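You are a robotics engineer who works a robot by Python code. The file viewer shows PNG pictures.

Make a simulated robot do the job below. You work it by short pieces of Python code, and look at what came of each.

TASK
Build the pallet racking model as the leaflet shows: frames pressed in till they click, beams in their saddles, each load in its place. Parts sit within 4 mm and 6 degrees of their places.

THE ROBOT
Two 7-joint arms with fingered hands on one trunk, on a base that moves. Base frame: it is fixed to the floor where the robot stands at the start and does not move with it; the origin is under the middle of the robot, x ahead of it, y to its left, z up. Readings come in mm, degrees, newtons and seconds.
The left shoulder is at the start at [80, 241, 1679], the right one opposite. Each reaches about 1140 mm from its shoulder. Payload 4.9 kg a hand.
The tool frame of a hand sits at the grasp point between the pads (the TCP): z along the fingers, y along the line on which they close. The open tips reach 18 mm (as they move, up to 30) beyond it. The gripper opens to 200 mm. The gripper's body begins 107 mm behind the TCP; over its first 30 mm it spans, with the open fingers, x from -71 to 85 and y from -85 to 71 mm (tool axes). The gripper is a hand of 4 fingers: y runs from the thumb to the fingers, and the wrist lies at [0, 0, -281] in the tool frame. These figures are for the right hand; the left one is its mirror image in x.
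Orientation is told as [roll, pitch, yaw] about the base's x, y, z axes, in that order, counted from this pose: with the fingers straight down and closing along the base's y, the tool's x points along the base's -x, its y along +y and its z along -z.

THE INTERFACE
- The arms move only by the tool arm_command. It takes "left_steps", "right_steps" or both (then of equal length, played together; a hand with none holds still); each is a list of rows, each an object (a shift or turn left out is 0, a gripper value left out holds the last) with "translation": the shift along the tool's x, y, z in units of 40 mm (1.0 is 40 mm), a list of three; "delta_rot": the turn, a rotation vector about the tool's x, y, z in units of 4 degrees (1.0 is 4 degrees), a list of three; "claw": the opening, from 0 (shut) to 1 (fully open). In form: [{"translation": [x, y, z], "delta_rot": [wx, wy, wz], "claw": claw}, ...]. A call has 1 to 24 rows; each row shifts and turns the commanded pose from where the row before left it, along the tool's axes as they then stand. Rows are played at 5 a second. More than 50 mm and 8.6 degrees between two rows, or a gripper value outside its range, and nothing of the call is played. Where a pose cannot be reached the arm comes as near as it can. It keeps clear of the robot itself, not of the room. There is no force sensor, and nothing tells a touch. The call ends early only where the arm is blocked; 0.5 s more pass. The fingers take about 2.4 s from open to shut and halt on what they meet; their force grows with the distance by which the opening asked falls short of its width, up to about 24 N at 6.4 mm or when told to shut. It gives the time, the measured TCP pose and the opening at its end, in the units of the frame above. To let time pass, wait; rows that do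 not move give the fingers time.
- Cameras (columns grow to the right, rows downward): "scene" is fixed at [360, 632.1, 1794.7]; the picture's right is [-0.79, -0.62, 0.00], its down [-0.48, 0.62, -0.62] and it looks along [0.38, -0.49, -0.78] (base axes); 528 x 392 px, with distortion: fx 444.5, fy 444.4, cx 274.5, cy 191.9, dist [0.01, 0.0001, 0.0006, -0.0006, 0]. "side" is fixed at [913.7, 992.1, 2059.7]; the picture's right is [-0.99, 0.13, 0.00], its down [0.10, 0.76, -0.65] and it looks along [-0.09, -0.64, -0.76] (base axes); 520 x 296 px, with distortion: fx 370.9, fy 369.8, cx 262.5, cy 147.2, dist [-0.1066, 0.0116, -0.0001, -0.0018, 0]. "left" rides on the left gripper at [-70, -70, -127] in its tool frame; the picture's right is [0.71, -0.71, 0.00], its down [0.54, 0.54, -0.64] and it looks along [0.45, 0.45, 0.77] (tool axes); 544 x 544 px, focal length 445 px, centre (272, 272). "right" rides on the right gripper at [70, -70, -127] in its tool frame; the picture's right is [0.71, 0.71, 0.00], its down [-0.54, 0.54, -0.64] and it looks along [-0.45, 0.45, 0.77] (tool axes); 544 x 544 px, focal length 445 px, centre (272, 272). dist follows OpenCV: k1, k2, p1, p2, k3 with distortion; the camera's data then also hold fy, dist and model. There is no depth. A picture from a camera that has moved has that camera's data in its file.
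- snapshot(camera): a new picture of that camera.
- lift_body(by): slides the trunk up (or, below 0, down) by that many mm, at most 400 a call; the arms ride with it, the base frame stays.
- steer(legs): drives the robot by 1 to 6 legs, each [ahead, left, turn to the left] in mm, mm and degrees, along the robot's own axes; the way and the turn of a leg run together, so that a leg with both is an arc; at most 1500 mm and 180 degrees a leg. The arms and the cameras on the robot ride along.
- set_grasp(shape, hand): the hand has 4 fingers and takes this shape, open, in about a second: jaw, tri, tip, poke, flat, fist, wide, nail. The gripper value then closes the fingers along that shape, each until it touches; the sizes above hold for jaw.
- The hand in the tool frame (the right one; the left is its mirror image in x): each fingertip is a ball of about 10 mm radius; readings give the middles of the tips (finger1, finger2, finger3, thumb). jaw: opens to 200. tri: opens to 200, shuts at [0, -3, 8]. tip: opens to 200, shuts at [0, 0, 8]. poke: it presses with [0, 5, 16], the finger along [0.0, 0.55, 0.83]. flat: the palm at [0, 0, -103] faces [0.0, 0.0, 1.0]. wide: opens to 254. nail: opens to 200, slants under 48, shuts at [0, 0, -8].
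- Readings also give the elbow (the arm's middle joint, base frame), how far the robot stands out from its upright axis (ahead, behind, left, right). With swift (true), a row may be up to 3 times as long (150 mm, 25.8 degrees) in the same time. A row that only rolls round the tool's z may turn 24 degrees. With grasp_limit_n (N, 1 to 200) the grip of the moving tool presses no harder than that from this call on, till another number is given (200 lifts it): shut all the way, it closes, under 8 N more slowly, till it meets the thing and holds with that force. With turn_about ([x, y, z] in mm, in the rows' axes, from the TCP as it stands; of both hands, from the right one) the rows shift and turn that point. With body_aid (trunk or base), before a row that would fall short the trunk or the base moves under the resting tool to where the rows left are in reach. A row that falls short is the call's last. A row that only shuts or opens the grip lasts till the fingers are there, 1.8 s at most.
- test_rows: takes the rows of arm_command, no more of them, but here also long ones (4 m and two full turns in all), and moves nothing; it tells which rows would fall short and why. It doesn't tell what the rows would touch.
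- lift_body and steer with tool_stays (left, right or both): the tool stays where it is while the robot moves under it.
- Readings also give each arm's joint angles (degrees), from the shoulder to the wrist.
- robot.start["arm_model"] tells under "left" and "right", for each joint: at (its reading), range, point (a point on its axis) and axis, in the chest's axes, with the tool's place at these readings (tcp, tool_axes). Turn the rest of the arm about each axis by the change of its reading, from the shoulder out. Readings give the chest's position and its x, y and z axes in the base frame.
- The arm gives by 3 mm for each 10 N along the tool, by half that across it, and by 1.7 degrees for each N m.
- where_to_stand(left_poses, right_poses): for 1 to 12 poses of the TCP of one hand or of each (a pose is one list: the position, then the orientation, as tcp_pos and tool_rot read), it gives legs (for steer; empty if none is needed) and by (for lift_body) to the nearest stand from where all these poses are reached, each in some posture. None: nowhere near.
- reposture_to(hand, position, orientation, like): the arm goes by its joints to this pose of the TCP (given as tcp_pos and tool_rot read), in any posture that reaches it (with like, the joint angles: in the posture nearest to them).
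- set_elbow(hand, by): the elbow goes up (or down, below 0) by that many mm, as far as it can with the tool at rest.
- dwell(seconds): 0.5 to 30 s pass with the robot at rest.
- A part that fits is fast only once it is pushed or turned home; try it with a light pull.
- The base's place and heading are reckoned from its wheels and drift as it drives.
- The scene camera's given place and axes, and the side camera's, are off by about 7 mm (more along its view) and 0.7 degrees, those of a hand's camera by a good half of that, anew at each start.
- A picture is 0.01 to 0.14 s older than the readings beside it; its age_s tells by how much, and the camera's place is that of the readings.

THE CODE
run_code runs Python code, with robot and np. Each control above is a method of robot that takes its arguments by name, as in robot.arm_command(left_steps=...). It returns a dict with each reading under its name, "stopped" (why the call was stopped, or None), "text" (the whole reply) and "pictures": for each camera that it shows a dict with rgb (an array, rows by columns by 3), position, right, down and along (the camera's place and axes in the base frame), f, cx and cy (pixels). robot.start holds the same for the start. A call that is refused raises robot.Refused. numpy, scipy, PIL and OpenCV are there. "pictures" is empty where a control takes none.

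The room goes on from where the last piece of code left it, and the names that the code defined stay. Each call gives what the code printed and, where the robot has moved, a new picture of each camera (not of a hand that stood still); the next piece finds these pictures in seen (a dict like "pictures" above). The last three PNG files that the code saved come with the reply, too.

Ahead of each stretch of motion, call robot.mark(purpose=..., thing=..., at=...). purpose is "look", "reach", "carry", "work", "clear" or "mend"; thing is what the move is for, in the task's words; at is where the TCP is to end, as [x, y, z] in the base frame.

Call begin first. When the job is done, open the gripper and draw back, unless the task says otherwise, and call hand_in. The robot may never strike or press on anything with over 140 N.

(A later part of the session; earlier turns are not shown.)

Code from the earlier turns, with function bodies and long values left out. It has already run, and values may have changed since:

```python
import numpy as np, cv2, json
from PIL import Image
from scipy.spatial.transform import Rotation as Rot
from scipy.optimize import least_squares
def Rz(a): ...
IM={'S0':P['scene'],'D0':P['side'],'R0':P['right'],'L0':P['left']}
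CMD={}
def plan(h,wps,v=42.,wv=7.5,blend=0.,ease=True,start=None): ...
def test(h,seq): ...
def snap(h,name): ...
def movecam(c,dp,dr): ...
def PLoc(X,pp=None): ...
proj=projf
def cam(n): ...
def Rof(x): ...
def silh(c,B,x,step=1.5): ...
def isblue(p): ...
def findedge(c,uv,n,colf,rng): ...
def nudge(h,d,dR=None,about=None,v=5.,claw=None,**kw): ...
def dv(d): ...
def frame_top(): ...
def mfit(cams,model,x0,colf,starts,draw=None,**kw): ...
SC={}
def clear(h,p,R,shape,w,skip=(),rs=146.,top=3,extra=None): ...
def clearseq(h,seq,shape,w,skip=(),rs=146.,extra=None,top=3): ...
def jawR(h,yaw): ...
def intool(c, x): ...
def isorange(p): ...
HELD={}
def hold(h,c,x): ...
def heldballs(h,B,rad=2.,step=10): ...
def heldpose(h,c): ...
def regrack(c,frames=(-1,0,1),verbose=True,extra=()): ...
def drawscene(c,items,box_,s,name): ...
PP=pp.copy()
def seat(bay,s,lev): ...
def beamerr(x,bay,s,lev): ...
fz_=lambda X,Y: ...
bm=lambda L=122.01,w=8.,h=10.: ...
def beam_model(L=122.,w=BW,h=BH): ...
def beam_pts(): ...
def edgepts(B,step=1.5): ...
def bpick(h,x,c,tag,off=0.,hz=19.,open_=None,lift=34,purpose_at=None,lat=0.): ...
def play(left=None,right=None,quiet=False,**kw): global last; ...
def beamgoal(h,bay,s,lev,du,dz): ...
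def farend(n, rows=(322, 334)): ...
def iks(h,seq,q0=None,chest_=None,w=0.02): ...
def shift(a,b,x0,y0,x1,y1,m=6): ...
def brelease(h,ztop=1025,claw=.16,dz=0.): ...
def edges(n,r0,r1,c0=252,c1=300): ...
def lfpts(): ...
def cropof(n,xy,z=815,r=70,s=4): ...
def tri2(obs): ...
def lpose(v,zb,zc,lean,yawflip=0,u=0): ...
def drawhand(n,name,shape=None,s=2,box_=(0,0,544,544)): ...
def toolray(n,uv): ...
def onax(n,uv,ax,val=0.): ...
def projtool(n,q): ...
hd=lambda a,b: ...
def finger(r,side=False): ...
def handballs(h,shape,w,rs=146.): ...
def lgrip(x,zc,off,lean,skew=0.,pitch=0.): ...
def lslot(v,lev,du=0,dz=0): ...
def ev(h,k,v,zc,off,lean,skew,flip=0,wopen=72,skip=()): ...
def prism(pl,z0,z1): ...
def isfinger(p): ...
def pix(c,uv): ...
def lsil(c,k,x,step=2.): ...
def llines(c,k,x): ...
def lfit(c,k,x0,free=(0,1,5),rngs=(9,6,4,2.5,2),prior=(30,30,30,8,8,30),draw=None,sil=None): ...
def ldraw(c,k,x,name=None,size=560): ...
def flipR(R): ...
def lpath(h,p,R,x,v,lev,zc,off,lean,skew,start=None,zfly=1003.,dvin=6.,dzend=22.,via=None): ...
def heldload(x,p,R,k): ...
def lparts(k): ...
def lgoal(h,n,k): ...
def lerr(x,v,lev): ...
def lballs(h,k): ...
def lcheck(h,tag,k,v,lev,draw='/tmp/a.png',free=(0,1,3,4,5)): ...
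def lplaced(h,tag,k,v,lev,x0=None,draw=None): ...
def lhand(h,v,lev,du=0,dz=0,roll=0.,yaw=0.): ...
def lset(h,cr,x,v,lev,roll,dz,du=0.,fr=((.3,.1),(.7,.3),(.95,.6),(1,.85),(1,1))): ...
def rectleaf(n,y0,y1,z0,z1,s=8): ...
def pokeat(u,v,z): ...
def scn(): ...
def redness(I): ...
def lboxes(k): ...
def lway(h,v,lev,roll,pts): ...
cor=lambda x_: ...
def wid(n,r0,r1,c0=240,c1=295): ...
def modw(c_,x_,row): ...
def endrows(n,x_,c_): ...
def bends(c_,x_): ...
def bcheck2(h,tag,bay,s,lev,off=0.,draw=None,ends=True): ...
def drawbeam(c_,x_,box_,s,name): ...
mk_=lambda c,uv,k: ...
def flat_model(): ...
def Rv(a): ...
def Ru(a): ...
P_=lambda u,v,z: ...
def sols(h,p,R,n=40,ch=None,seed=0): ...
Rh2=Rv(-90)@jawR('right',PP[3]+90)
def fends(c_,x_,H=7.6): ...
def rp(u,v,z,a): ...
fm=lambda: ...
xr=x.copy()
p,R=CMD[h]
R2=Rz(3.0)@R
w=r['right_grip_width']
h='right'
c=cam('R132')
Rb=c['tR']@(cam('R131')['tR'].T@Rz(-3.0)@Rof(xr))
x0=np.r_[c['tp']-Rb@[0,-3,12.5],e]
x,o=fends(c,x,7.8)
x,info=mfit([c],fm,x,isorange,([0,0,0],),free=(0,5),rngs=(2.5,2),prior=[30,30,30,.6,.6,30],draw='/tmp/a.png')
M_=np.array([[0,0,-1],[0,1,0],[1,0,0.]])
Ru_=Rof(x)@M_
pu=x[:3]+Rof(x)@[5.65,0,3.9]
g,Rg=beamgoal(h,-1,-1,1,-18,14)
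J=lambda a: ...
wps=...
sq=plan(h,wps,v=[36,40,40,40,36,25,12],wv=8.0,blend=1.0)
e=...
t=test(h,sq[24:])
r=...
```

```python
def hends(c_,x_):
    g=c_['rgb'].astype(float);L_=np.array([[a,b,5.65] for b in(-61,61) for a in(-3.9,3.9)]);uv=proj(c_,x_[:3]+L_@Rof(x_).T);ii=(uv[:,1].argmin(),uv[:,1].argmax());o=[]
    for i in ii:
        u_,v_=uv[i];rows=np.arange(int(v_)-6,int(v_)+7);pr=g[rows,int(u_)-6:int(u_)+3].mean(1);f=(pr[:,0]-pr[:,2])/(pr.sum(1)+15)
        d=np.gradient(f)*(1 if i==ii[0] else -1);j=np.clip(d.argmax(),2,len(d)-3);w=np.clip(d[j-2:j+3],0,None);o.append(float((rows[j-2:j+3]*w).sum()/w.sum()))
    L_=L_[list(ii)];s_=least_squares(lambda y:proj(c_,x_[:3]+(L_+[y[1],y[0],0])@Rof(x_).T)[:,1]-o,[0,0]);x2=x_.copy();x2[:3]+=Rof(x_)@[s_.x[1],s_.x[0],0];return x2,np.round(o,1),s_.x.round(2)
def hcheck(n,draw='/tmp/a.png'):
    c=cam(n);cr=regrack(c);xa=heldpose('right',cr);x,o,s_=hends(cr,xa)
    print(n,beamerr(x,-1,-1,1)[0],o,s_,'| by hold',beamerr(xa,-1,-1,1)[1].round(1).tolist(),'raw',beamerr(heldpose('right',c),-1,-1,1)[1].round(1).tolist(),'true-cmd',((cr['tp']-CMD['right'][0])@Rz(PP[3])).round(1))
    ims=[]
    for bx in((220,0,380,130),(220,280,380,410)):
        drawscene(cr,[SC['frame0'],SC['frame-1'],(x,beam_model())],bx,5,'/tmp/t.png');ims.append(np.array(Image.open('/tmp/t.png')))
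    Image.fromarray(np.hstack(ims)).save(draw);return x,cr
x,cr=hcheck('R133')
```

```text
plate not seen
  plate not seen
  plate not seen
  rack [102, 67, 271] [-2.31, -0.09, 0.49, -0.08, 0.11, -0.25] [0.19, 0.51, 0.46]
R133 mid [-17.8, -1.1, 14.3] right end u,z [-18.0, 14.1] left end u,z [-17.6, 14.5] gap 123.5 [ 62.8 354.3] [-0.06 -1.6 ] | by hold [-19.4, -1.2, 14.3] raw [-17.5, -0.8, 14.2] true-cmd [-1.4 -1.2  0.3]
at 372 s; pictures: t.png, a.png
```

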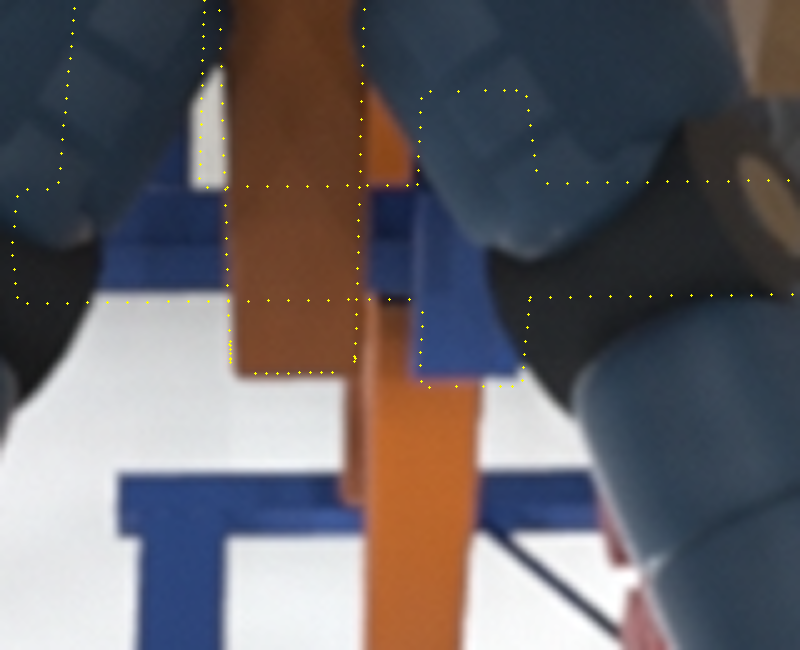

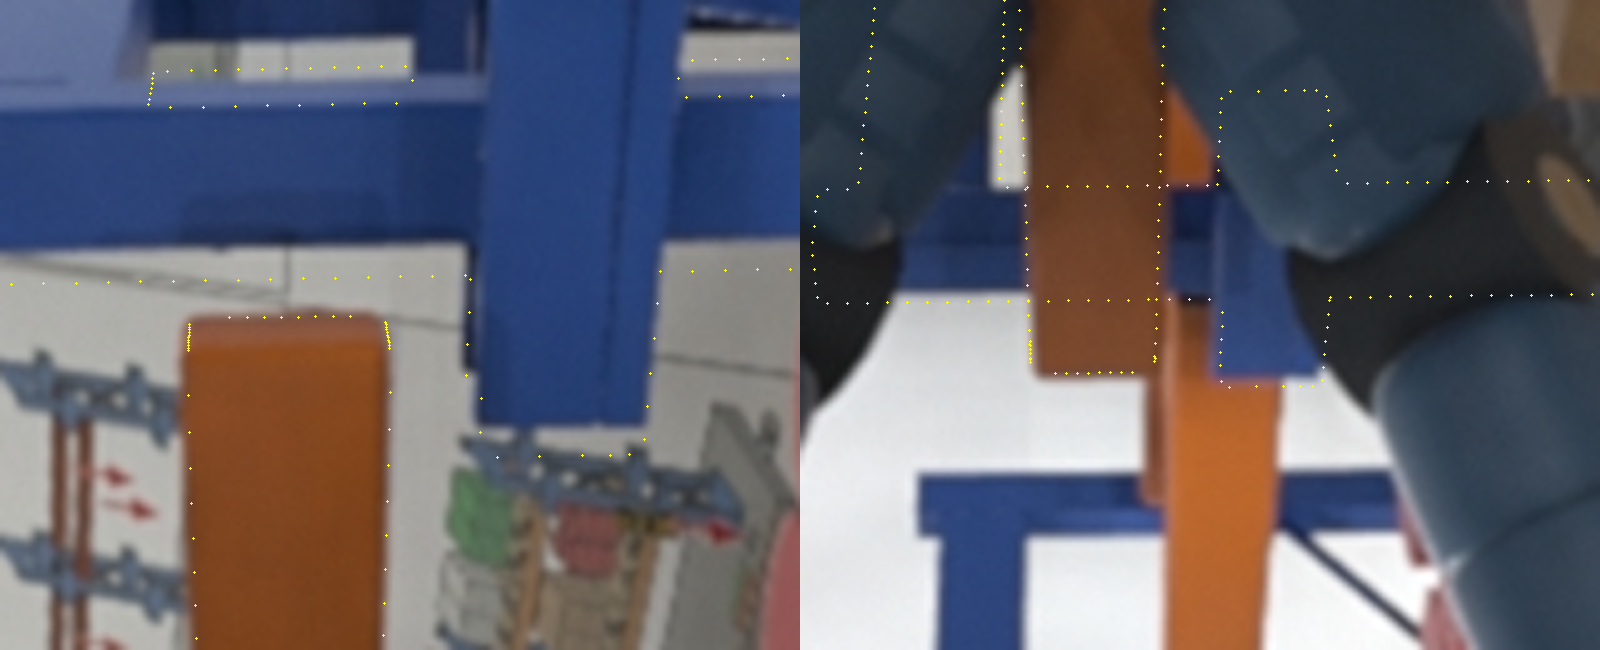

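```python
c=cam('R133')
drawscene(c,[SC['frame0'],SC['frame-1'],SC['frame1']],(150,0,544,544),2.2,'/tmp/a.png')
drawscene(cr,[SC['frame0'],SC['frame-1'],SC['frame1']],(150,0,544,544),2.2,'/tmp/b.png')
Image.fromarray(np.hstack([np.array(Image.open('/tmp/a.png')),np.array(Image.open('/tmp/b.png'))])).save('/tmp/a.png')
import os;os.remove('/tmp/b.png')
for i in(-1,0,1): x_=SC['frame%d'%i][0];print(PLoc(x_[:3]).round(2),x_[3:].round(2))
print(SC['frame0'][1].round(1).tolist());print(frame_top().round(1).tolist())
```

```text
[   0.62 -131.98   -0.27] [-0.15 -0.18  6.43]
[ 0.34 -0.25 -0.78] [-0.06  0.05  6.48]
[  0.54 132.25  -0.23] [ 0.18 -0.03  6.59]
[[[-36.5, -8.7, -10.3], [36.5, 8.7, 0.0]], [[-36.5, -4.0, 0.0], [-28.5, 4.0, 180.2]], [[28.5, -4.0, 0.0], [36.5, 4.0, 180.2]], [[-28.5, -4.0, 162.4], [28.5, 4.0, 176.2]], [[-39.5, -14.0, 49.7], [-25.5, 14.0, 52.7]], [[-39.5, -14.0, 52.7], [-37.4, 14.0, 59.9]], [[-27.6, -14.0, 52.7], [-25.5, 14.0, 59.9]], [[-39.5, -14.0, 129.7], [-25.5, 14.0, 132.7]], [[-39.5, -14.0, 132.7], [-37.4, 14.0, 139.9]], [[-27.6, -14.0, 132.7], [-25.5, 14.0, 139.9]], [[25.5, -14.0, 49.7], [39.5, 14.0, 52.7]], [[25.5, -14.0, 52.7], [27.6, 14.0, 59.9]], [[37.4, -14.0, 52.7], [39.5, 14.0, 59.9]], [[25.5, -14.0, 129.7], [39.5, 14.0, 132.7]], [[25.5, -14.0, 132.7], [27.6, 14.0, 139.9]], [[37.4, -14.0, 132.7], [39.5, 14.0, 139.9]]]
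[[[-36.5, -8.7, -0.5], [36.5, 8.7, 0.0]], [[-36.5, -4.0, 0.0], [-28.5, 4.0, 180.2]], [[28.5, -4.0, 0.0], [36.5, 4.0, 180.2]], [[-28.5, -4.0, 162.4], [28.5, 4.0, 176.2]], [[-39.5, -14.0, 49.7], [-25.5, 14.0, 52.7]], [[-39.5, -14.0, 52.7], [-37.4, 14.0, 59.9]], [[-27.6, -14.0, 52.7], [-25.5, 14.0, 59.9]], [[-39.5, -14.0, 129.7], [-25.5, 14.0, 132.7]], [[-39.5, -14.0, 132.7], [-37.4, 14.0, 139.9]], [[-27.6, -14.0, 132.7], [-25.5, 14.0, 139.9]], [[25.5, -14.0, 49.7], [39.5, 14.0, 52.7]], [[25.5, -14.0, 52.7], [27.6, 14.0, 59.9]], [[37.4, -14.0, 52.7], [39.5, 14.0, 59.9]], [[25.5, -14.0, 129.7], [39.5, 14.0, 132.7]], [[25.5, -14.0, 132.7], [27.6, 14.0, 139.9]], [[37.4, -14.0, 132.7], [39.5, 14.0, 139.9]]]
at 372 s; pictures: a.png
```

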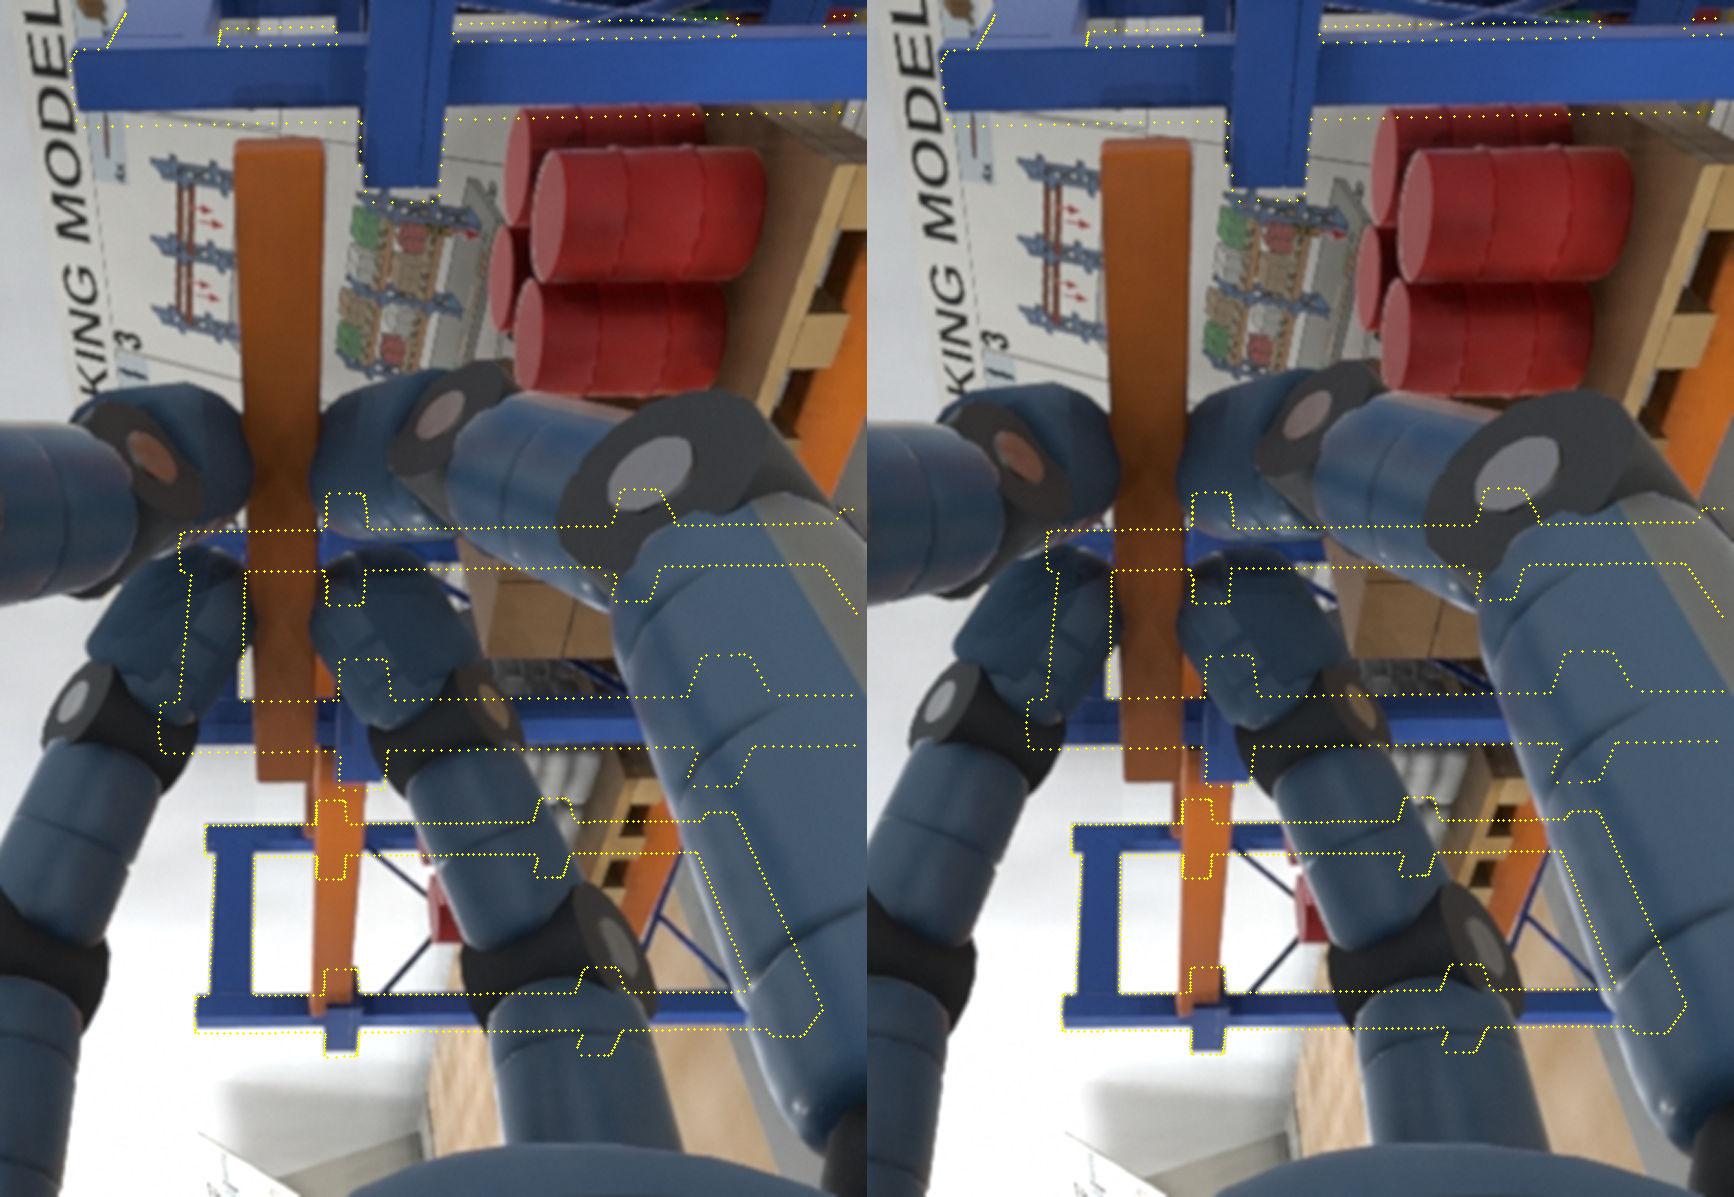

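```python
def regfr(c,d0=(0,0,0),rngs=(4,2.5,2),frames=(-1,0,1),verbose=True):
    d=np.r_[dv(d0),0,0,0.];c1=movecam(c,d[:3],d[3:])
    for rng in rngs:
        obs=[]
        for i in frames:
            xf=SC['frame%d'%i][0];B=frame_top();k,uv,n=silh(c1,B,xf,1.)
            if len(k)==0: continue
            Pq=edgepts(B,1.)[0][k];off,good=findedge(c1,uv,n,isblue,rng);good&=(Pq[:,2]>8)&~isfinger(pix(c1,uv+(off[:,None]+3)*n))
            obs.append((xf[:3]+Pq[good]@Rof(xf).T,(uv+off[:,None]*n)[good],n[good]))
        def f(y):
            cc=movecam(c,y[:3],y[3:6]);r_=np.concatenate([((proj(cc,W)-e_)*n_).sum(1)+y[6] for W,e_,n_ in obs if len(W)])
            return np.r_[np.sign(r_)*np.sqrt(np.log1p((r_/.5)**2))*.6,y[:3]/2.5,y[3:6]/.25,y[6]/.3]
        s=least_squares(f,np.r_[d,0]);d=s.x[:6];c1=movecam(c,d[:3],d[3:])
    if verbose: print('  frames',[len(o[0]) for o in obs],(d[:3]@Rz(PP[3])).round(2).tolist(),s.x[3:].round(2).tolist(),[round(float(np.median(abs(((proj(c1,W)-e_)*n_).sum(1)+s.x[6]))),2) for W,e_,n_ in obs if len(W)])
    c1=dict(c1);Rm=Rot.from_rotvec(np.radians(d[3:])).as_matrix();c1['tp']=c1['position']+Rm@(c['tp']-c['position']);c1['tR']=Rm@c['tR'];return c1
def hcheck(n,d0=(0,2,0),draw='/tmp/a.png'):
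    c=cam(n);cr=regfr(c,d0);xa=heldpose('right',cr);x,o,s_=hends(cr,xa)
    print(n,beamerr(x,-1,-1,1)[0],o,s_,'| by hold',beamerr(xa,-1,-1,1)[1].round(1).tolist(),'raw',beamerr(heldpose('right',c),-1,-1,1)[1].round(1).tolist(),'true-cmd',((cr['tp']-CMD['right'][0])@Rz(PP[3])).round(1))
    ims=[]
    for bx in((220,0,380,130),(220,280,380,410)):
        x0,y0,x1,y1=bx;s=5;im=cv2.resize(c['rgb'][y0:y1,x0:x1],None,fx=s,fy=s,interpolation=cv2.INTER_CUBIC).copy()
        for xx,B in [SC['frame0'],SC['frame-1'],(x,beam_model())]:
            for p_ in silh(cr,B,xx,2.)[1]: cv2.circle(im,tuple(np.round((p_-[x0,y0]+.5)*s-.5).astype(int)),1,(255,255,0),-1)
        ims.append(im)
    Image.fromarray(np.hstack(ims)).save(draw);return x,cr
for d0 in((0,1.5,0),(1,2.5,0),(-1,2,0)): regfr(c,d0)
x,cr=hcheck('R133')
```

```text
frames [172, 72, 267] [-0.63, 1.55, 0.37] [-0.06, 0.06, -0.06, -0.71] [0.53, 0.57, 0.16]
  frames [172, 71, 266] [-0.64, 1.56, 0.36] [-0.06, 0.06, -0.07, -0.71] [0.52, 0.61, 0.16]
  frames [172, 71, 267] [-0.64, 1.56, 0.36] [-0.06, 0.06, -0.07, -0.71] [0.52, 0.61, 0.16]
  frames [172, 71, 266] [-0.64, 1.56, 0.36] [-0.06, 0.06, -0.07, -0.71] [0.52, 0.61, 0.16]
R133 mid [-16.4, 0.7, 14.3] right end u,z [-16.4, 14.1] left end u,z [-16.4, 14.5] gap 123.5 [ 62.8 354.3] [-0.06 -1.6 ] | by hold [-18.0, 0.6, 14.3] raw [-17.5, -0.8, 14.2] true-cmd [-0.   0.6  0.3]
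at 372 s; pictures: a.png
```

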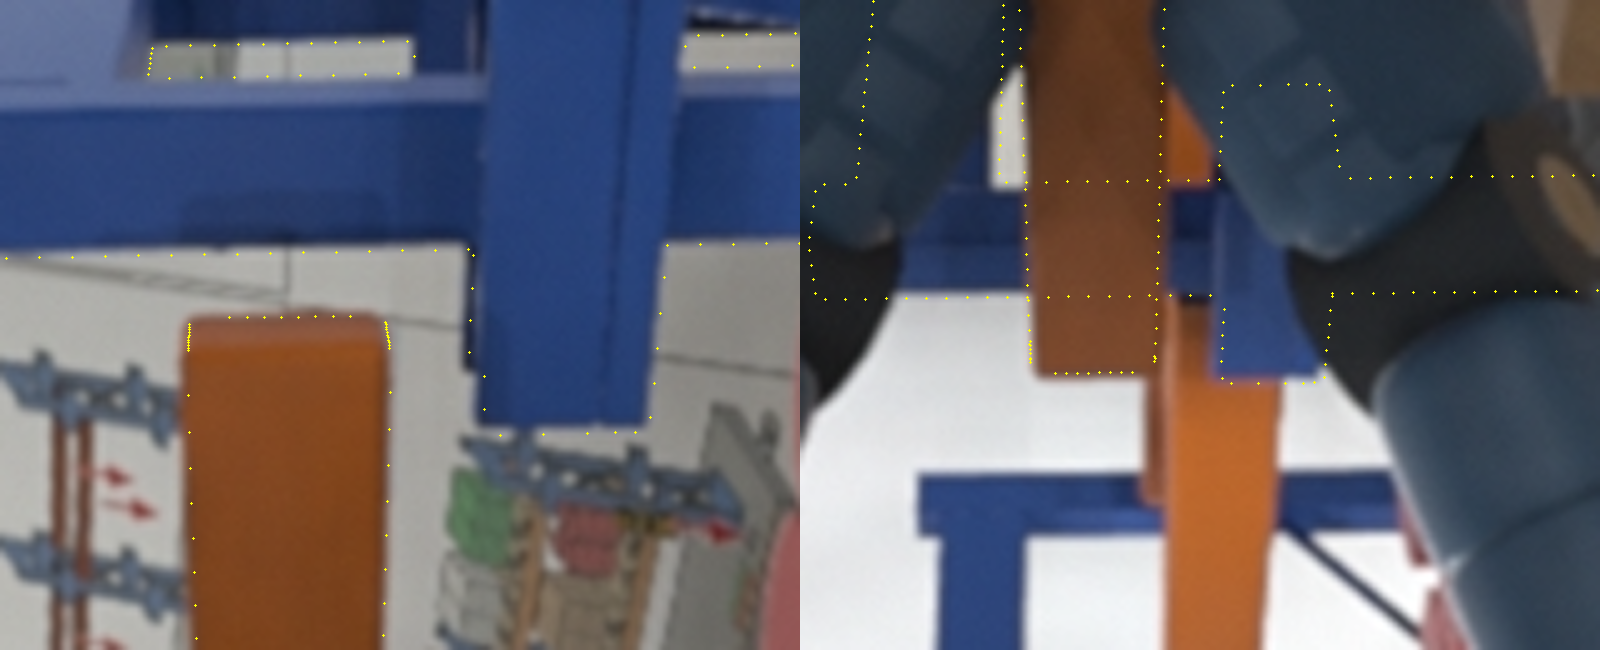

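```python
hold('right',cr,x)
r=nudge('right',[6.3,-.7,-2.5],v=4)
snap('right','R134');x,cr=hcheck('R134',(0,1.5,0));print(r['right_fingertips'])
```

```text
t=372.7 r cmd [798.6, -102.4, 963.6] err [0.6, -0.4, 0.6] [0.3, -0.0, 0.0] w 20.7 el [287, -375, 1212] q [-61, -33, 12, 91, -113, -49, -2]
  frames [154, 90, 265] [-0.19, 0.9, 0.12] [-0.08, 0.11, 0.01, -0.69] [0.33, 0.6, 0.14]
R134 mid [-9.8, -0.0, 12.5] right end u,z [-9.7, 12.3] left end u,z [-9.8, 12.7] gap 123.5 [ 62.9 354.3] [-0.02  0.01] | by hold [-9.8, -0.1, 12.5] raw [-9.6, -1.0, 12.8] true-cmd [0.3 0.6 1. ]
[[19.1, -0.5, 8.0], [1.5, 19.1, 8.4], [-18.9, -0.8, 8.1], [0.1, -20.4, 7.3]]
at 373 s; pictures: scene, right, side, a.png
```

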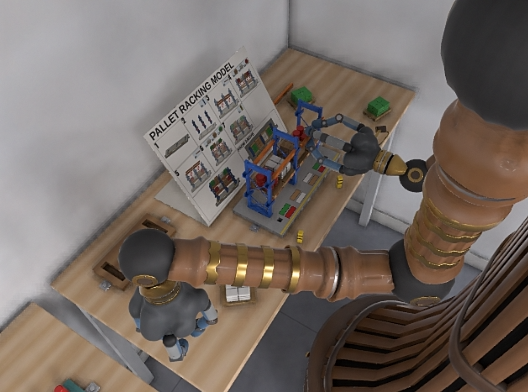

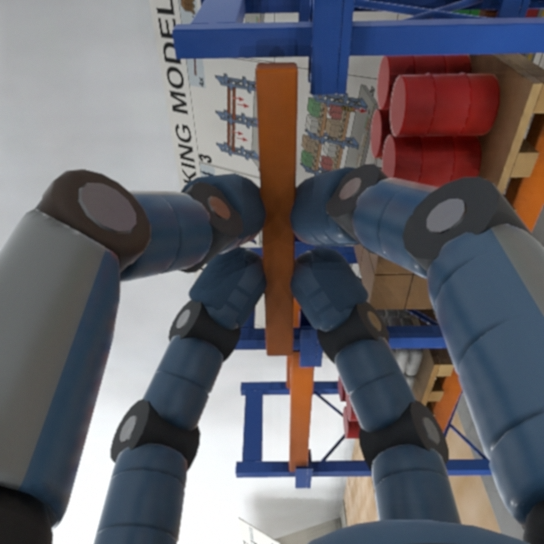

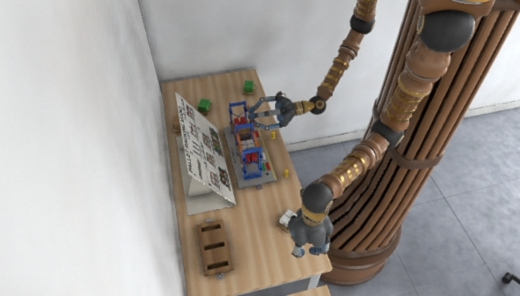

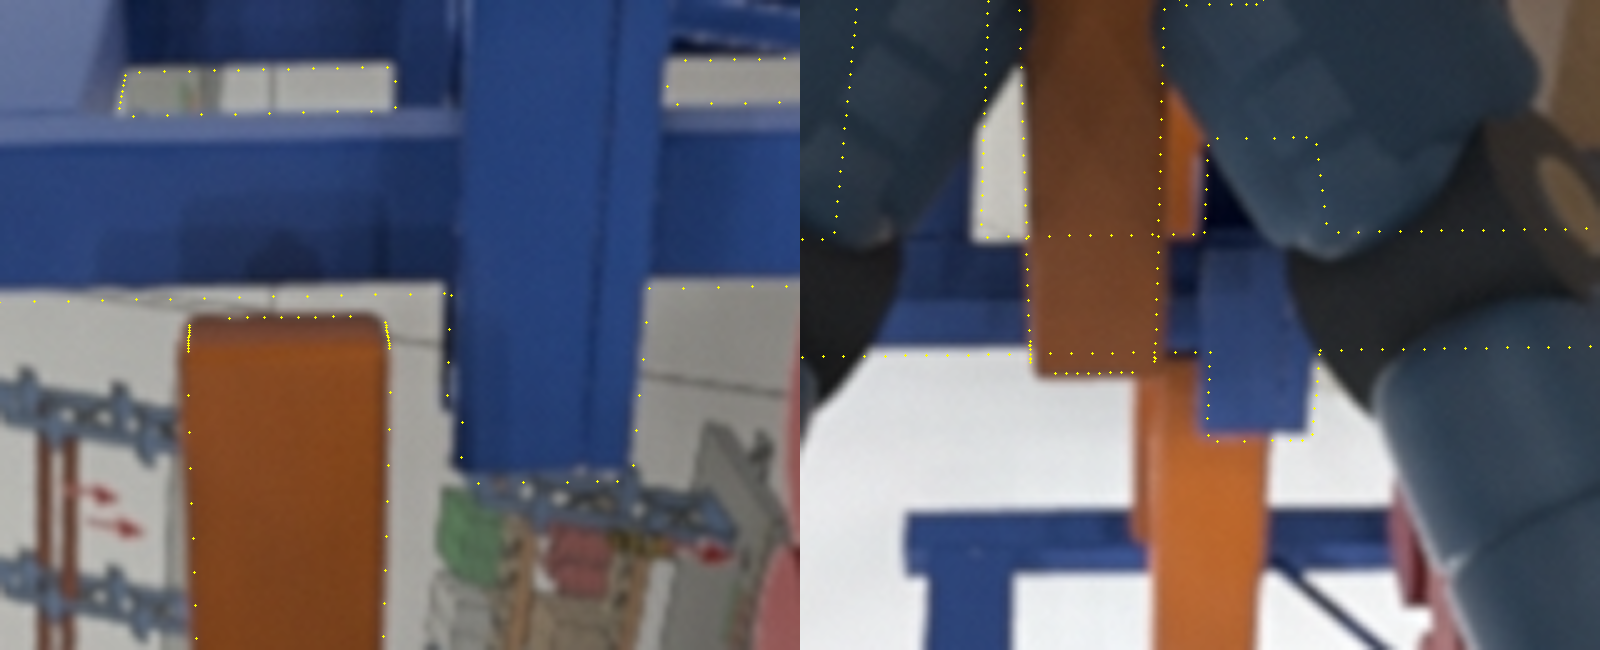

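```python
r=nudge('right',[5,-.2,-.5],v=2.5)
snap('right','R135');x,cr=hcheck('R135',(0,1,0));print(r['right_fingertips'])
```

```text
t=373.5 r cmd [803.5, -102.0, 963.1] err [-0.1, -1.0, 1.4] [0.3, -0.0, 0.0] w 20.8 el [290, -372, 1208] q [-61, -32, 12, 91, -113, -49, -2]
  frames [172, 98, 268] [-0.07, 1.19, 0.13] [-0.1, 0.04, -0.04, -0.7] [0.53, 0.39, 0.17]
R135 mid [-4.4, -0.2, 11.4] right end u,z [-4.4, 11.1] left end u,z [-4.4, 11.6] gap 123.5 [ 63.1 353.4] [-0.26 -0.69] | by hold [-5.1, -0.4, 11.4] raw [-5.1, -1.5, 11.5] true-cmd [0.  0.4 0.4]
[[19.1, -0.5, 8.0], [1.5, 19.1, 8.4], [-18.9, -1.2, 7.9], [0.1, -20.4, 7.3]]
at 374 s; pictures: scene, right, side, a.png
```

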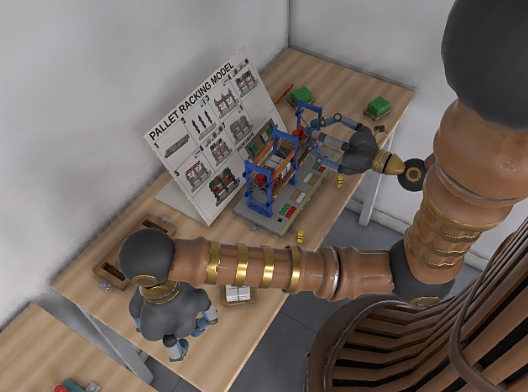

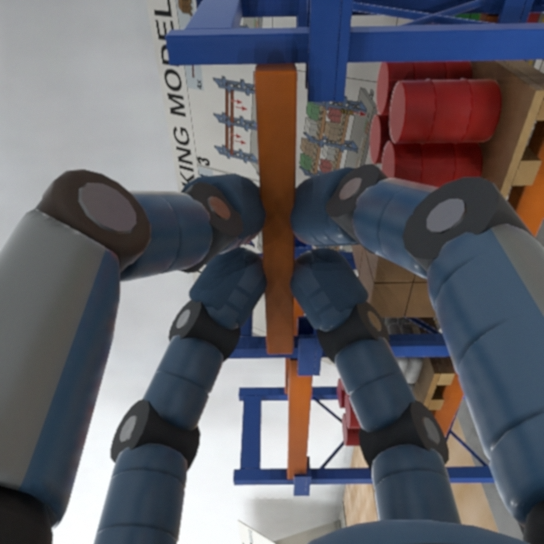

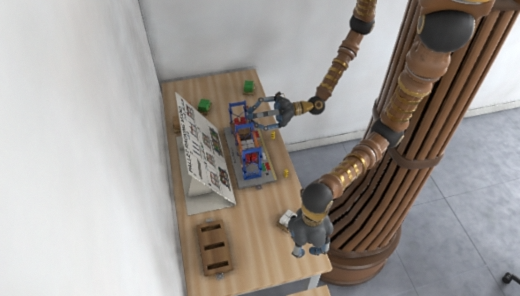

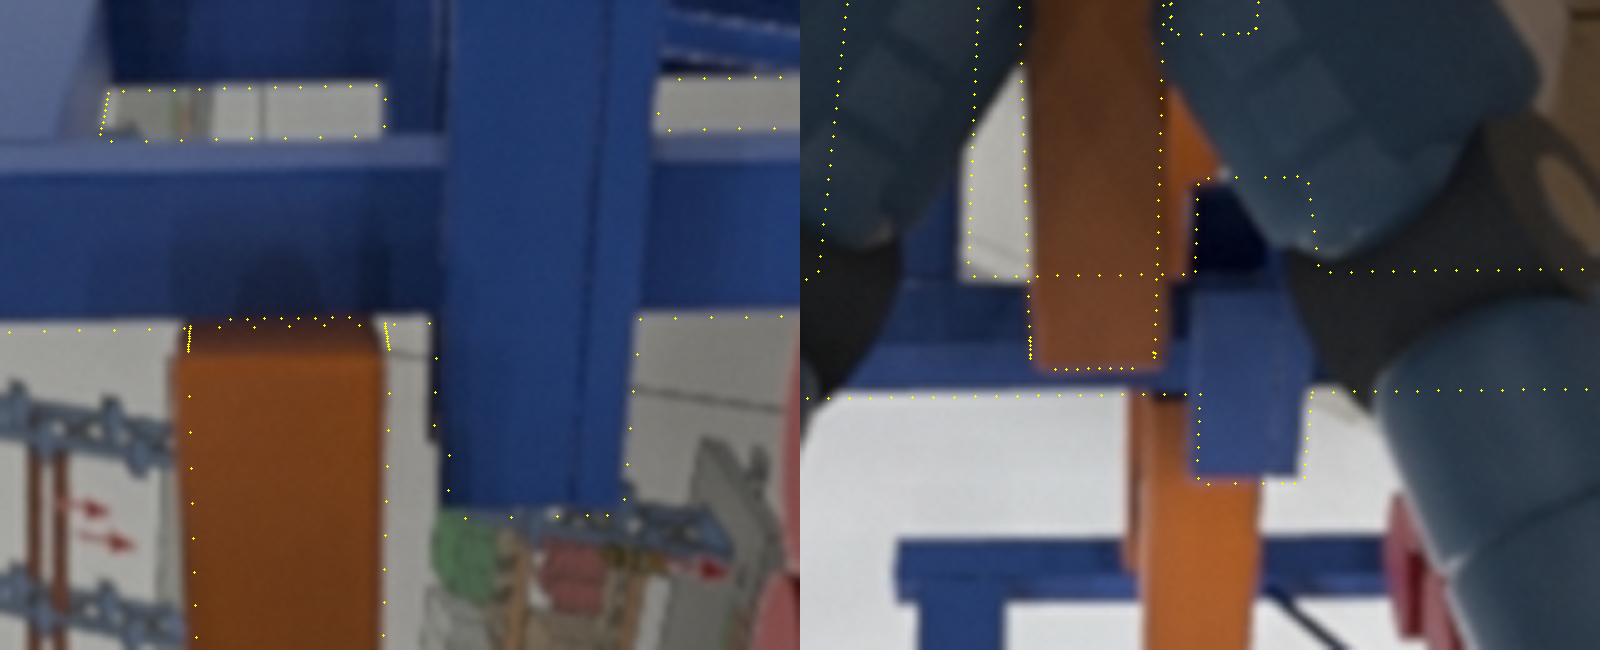

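```python
def edges_(n,rows,c0=245,c1=310):
    out=[]
    for r0 in rows:
        pr=IM[n]['rgb'].astype(float)[r0:r0+6,c0:c1].mean(0);f=(pr[:,0]-pr[:,2])/(pr.sum(1)+15);d=np.gradient(f);o=[]
        for sg in(1,-1):
            dd=d*sg;j=np.clip(dd.argmax(),2,len(d)-3);w=np.clip(dd[j-2:j+3],0,None);o.append(c0+float((np.arange(j-2,j+3)*w).sum()/w.sum()))
        out.append(np.round(o+[o[1]-o[0]],2).tolist())
    return out
for n in('R132','R133','R134','R135'): print(n,edges_(n,(74,100,130,160,330,343)))
Image.fromarray(np.vstack([np.hstack([cv2.resize(IM[n]['rgb'][y0:y0+70,235:325],None,fx=6,fy=6,interpolation=cv2.INTER_CUBIC) for n in('R133','R134','R135')]) for y0 in(35,310)])).save('/tmp/a.png')
```

```text
R132 [[257.08, 298.36, 41.28], [258.07, 297.67, 39.6], [258.97, 296.69, 37.72], [259.97, 295.9, 35.92], [264.71, 290.96, 26.25], [265.08, 290.88, 25.8]]
R133 [[256.12, 296.75, 40.63], [257.04, 296.08, 39.04], [258.64, 295.39, 36.76], [259.92, 294.95, 35.03], [264.37, 292.86, 28.49], [266.8, 301.37, 34.58]]
R134 [[255.96, 296.48, 40.52], [257.23, 296.1, 38.87], [258.62, 295.33, 36.71], [259.7, 294.93, 35.23], [264.08, 293.68, 29.6], [265.18, 292.79, 27.61]]
R135 [[254.7, 295.94, 41.23], [256.1, 295.41, 39.31], [257.7, 295.09, 37.38], [258.86, 294.33, 35.47], [266.72, 298.17, 31.45], [265.25, 293.73, 28.48]]
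at 374 s; pictures: a.png
```

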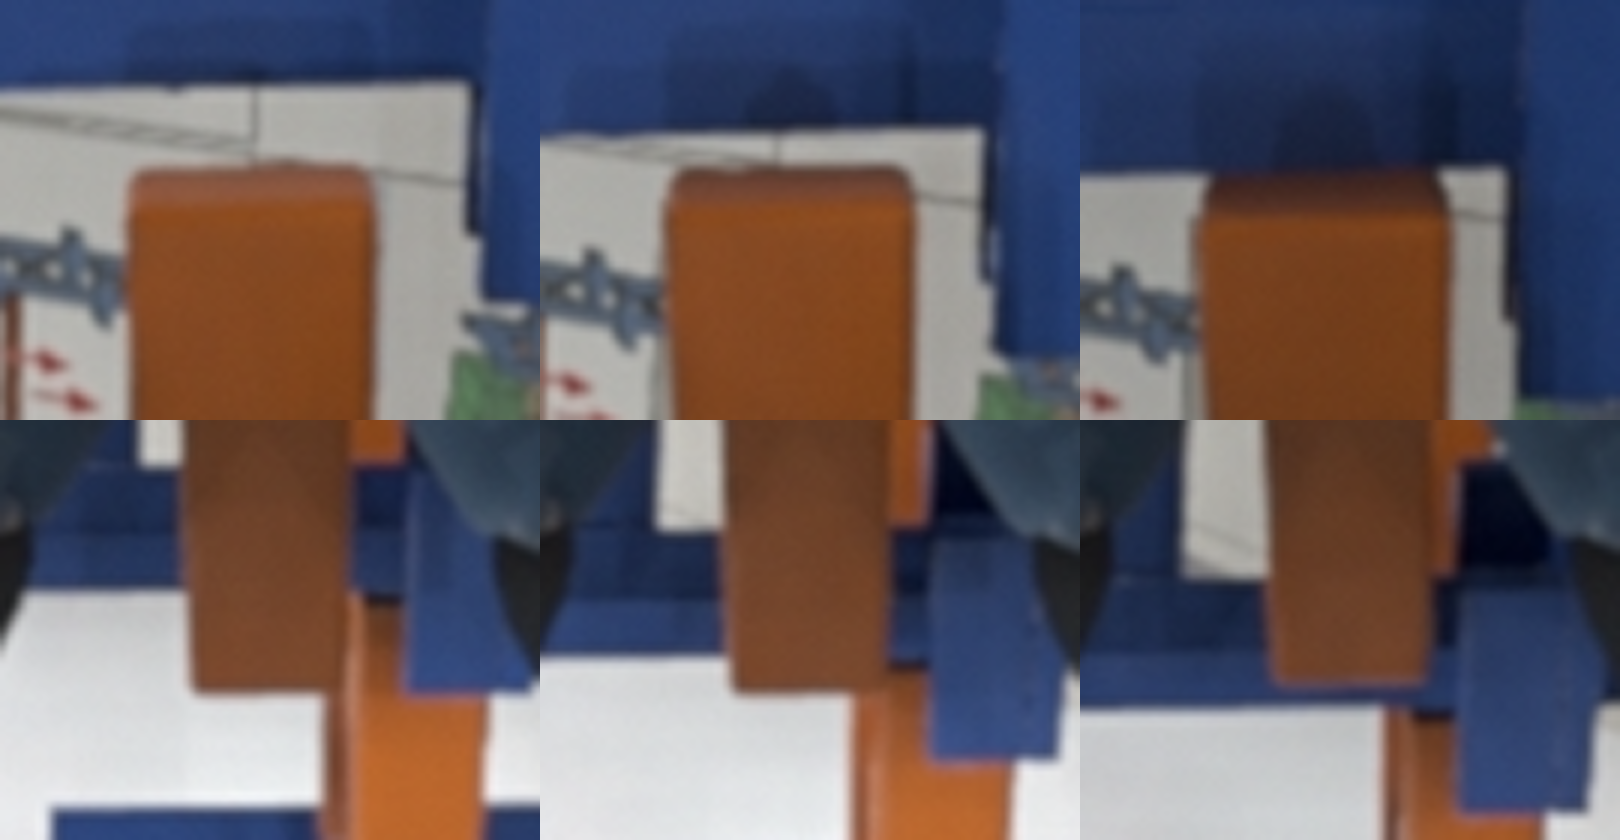

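```python
gr=lambda n:cv2.GaussianBlur(IM[n]['rgb'].astype(np.float32),(0,0),.8)
for a_,b_ in(('R133','R134'),('R134','R135')):
    print(a_,b_,[shift(gr(a_),gr(b_),*bx) for bx in((195,185,240,230),(330,170,375,215),(170,295,215,345),(345,295,390,345))])
for n in('R132','R133','R134','R135'):
    pr=IM[n]['rgb'].astype(float)[56:78,264:290].mean(1);print(n,pr[:,0].round().astype(int).tolist());print('    ',pr[:,2].round().astype(int).tolist())
for n in('R132','R133','R134','R135'):
    pr=IM[n]['rgb'].astype(float)[346:362,270:283].mean(1);print(n,pr[:,0].round().astype(int).tolist());print('    ',pr[:,2].round().astype(int).tolist())
for n in('R133','R134','R135'):
    pr=IM[n]['rgb'].astype(float)[44:70,236:250].mean(1);print(n,pr[:,1].round().astype(int).tolist())
```

```text
R133 R134 [(-0.02, 0.0, 0.999), (0.0, 0.02, 0.999), (0.01, -0.0, 1.0), (-0.05, 0.6, 0.854)]
R134 R135 [(0.02, 0.03, 0.998), (-0.08, 0.01, 0.997), (0.04, 0.03, 1.0), (-0.09, 0.31, 0.942)]
R132 [157, 157, 157, 158, 158, 159, 162, 169, 185, 203, 213, 217, 217, 217, 216, 212, 204, 191, 182, 176, 171, 169]
     [108, 109, 109, 109, 109, 110, 109, 104, 94, 79, 64, 57, 55, 55, 52, 48, 45, 41, 41, 41, 40, 40]
R133 [168, 162, 160, 162, 165, 161, 145, 130, 130, 136, 140, 143, 143, 142, 141, 141, 139, 137, 135, 134, 133, 133]
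     [163, 156, 155, 157, 157, 145, 114, 81, 66, 64, 63, 60, 50, 40, 33, 32, 33, 34, 35, 35, 35, 35]
R134 [69, 123, 162, 171, 167, 154, 128, 102, 99, 107, 114, 120, 127, 134, 138, 139, 138, 136, 135, 134, 133, 133]
     [88, 129, 160, 167, 161, 144, 107, 67, 51, 51, 51, 49, 43, 37, 32, 31, 33, 34, 34, 34, 34, 34]
R135 [26, 26, 25, 25, 25, 27, 32, 43, 54, 62, 68, 73, 80, 87, 98, 112, 121, 123, 122, 120, 118, 118]
     [65, 64, 63, 62, 60, 58, 52, 46, 39, 34, 33, 34, 35, 34, 32, 30, 29, 28, 29, 29, 29, 29]
R132 [121, 121, 122, 123, 124, 124, 125, 126, 127, 125, 117, 96, 67, 50, 45, 44]
     [32, 31, 32, 32, 32, 32, 33, 34, 38, 52, 76, 98, 106, 109, 111, 112]
R133 [120, 120, 121, 121, 122, 122, 122, 119, 118, 150, 195, 216, 220, 219, 221, 223]
     [44, 44, 44, 45, 45, 46, 47, 50, 65, 119, 183, 215, 222, 222, 224, 226]
R134 [119, 119, 120, 120, 120, 120, 120, 117, 116, 146, 187, 207, 210, 209, 210, 212]
     [44, 45, 45, 45, 45, 45, 46, 50, 63, 114, 175, 205, 212, 213, 214, 215]
R135 [108, 108, 109, 110, 110, 109, 107, 100, 81, 57, 55, 98, 154, 185, 191, 191]
     [42, 42, 42, 42, 41, 43, 53, 72, 87, 88, 91, 125, 168, 191, 195, 194]
R133 [67, 66, 64, 60, 63, 92, 138, 166, 167, 153, 139, 142, 153, 165, 173, 175, 175, 176, 175, 176, 175, 176, 176, 176, 176, 176]
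R134 [67, 66, 64, 64, 63, 63, 62, 62, 62, 62, 61, 59, 63, 91, 128, 145, 155, 167, 172, 172, 172, 173, 173, 173, 174, 174]
R135 [56, 56, 56, 55, 54, 53, 52, 52, 51, 51, 51, 51, 51, 51, 50, 51, 51, 50, 51, 70, 112, 145, 155, 155, 154, 155]
at 374 s; pictures: none, as the robot has not moved
```

```python
robot.mark(purpose='mend',thing='beam',at=(CMD['right'][0]+dv([0,1.3,0])).tolist())
r=nudge('right',[0,1.3,0],v=2.5)
snap('right','R136');x,cr=hcheck('R136',(0,1,0));print(r['right_fingertips'])
def prof(n):
    pr=IM[n]['rgb'].astype(float)[56:78,264:290].mean(1);print(n,pr[:,0].round().astype(int).tolist());print('    ',pr[:,2].round().astype(int).tolist())
    pr=IM[n]['rgb'].astype(float)[346:362,270:283].mean(1);print(' far',pr[:,0].round().astype(int).tolist())
    pr=IM[n]['rgb'].astype(float)[54:80,236:250].mean(1);print(' upright(54..)',pr[:,1].round().astype(int).tolist())
prof('R136')
```

```text
t=374.0 r cmd [803.4, -100.7, 963.1] err [0.1, -1.4, 0.1] [0.2, -0.1, -0.3] w 20.8 el [290, -372, 1208] q [-61, -32, 12, 91, -113, -49, -2]
  frames [137, 79, 280] [0.07, 1.3, 0.62] [0.01, 0.2, 0.14, -0.69] [0.37, 0.36, 0.14]
R136 mid [-6.7, -1.2, 11.6] right end u,z [-6.6, 11.4] left end u,z [-6.7, 11.8] gap 123.5 [ 56.8 354.2] [2.04 1.64] | by hold [-5.0, 0.9, 11.6] raw [-4.8, -0.7, 11.4] true-cmd [0.1 0.4 0.6]
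[[19.1, -0.5, 8.0], [1.5, 19.1, 8.4], [-18.9, -1.2, 7.9], [0.1, -20.4, 7.3]]
R136 [37, 72, 130, 172, 182, 173, 143, 98, 68, 71, 80, 89, 103, 122, 136, 142, 143, 142, 140, 140, 139, 139]
     [71, 92, 138, 171, 179, 168, 135, 83, 43, 37, 39, 39, 37, 36, 34, 33, 34, 35, 36, 36, 36, 36]
 far [127, 127, 128, 127, 128, 127, 126, 122, 122, 154, 195, 213, 216, 215, 217, 219]
 upright(54..) [62, 61, 60, 64, 94, 133, 154, 166, 177, 181, 180, 180, 180, 181, 181, 181, 181, 181, 181, 182, 183, 183, 180, 170, 158, 148]
at 374 s; pictures: scene, side, a.png
```

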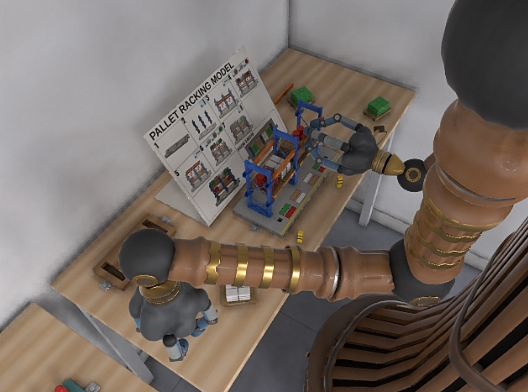

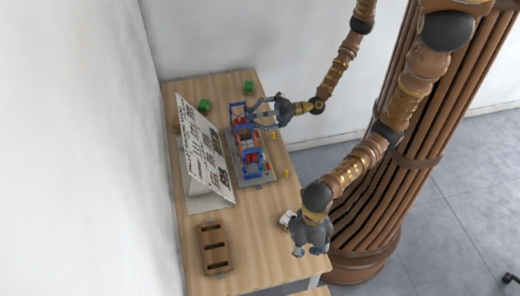

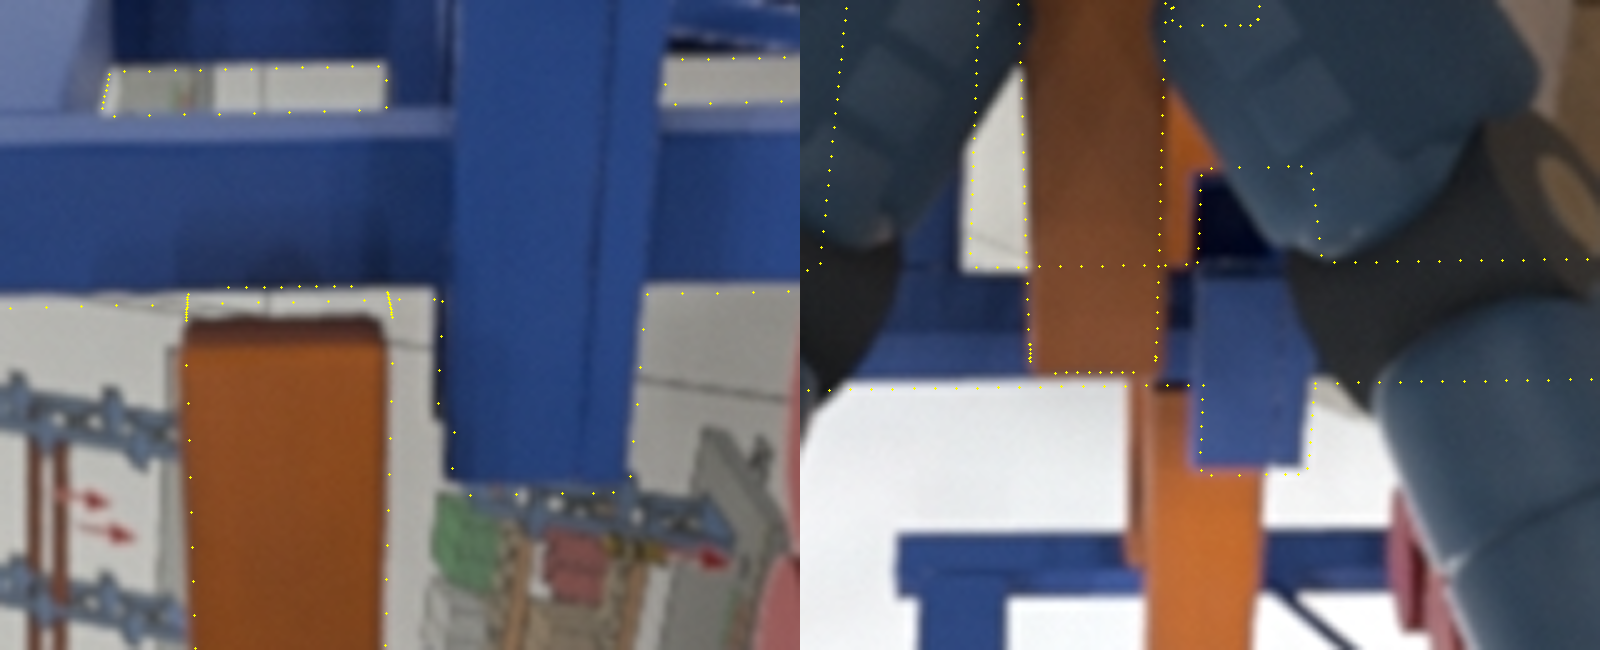

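```python
robot.mark(purpose='carry',thing='beam',at=beamgoal('right',-1,-1,1,0,0)[0].tolist())
r=nudge('right',[5.5,-.4,-1.5],v=2.5)
snap('right','R137');x,cr=hcheck('R137',(0,1,0));print(r['right_fingertips']);prof('R137')
pr=IM['R137']['rgb'].astype(float)[335:368,246:260].mean(1);print(pr[:,2].round().astype(int).tolist())
```

```text
t=375.1 r cmd [808.9, -100.5, 961.6] err [0.8, -2.4, 1.7] [0.2, 0.0, -0.0] w 20.8 el [288, -369, 1207] q [-61, -32, 13, 90, -113, -48, -2]
  frames [141, 69, 267] [-0.3, 1.71, -0.25] [-0.01, 0.11, 0.04, -0.68] [0.42, 0.49, 0.16]
R137 mid [0.7, 1.6, 10.0] right end u,z [0.8, 9.7] left end u,z [0.6, 10.2] gap 123.5 [ 67.  355.8] [-1.15 -0.05] | by hold [0.6, 0.4, 10.0] raw [1.0, -1.4, 10.5] true-cmd [0.2 0.3 0.5]
[[19.1, -0.5, 8.0], [1.5, 19.1, 8.4], [-18.9, -1.2, 7.9], [0.1, -20.4, 7.3]]
R137 [33, 33, 32, 32, 32, 32, 32, 33, 33, 32, 30, 31, 40, 61, 84, 102, 113, 118, 119, 119, 119, 118]
     [97, 96, 96, 95, 95, 95, 94, 94, 89, 76, 57, 36, 21, 18, 21, 25, 28, 30, 30, 30, 30, 29]
 far [109, 109, 110, 109, 109, 110, 110, 110, 109, 101, 82, 62, 52, 49, 49, 49]
 upright(54..) [58, 58, 58, 58, 57, 57, 57, 57, 57, 56, 54, 63, 106, 149, 162, 160, 159, 159, 159, 160, 160, 160, 160, 161, 161, 157]
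[146, 147, 146, 144, 143, 143, 145, 141, 119, 86, 66, 67, 70, 70, 71, 71, 71, 72, 72, 73, 78, 91, 102, 107, 109, 110, 112, 112, 111, 106, 120, 166, 205]
at 375 s; pictures: scene, right, side, a.png
```

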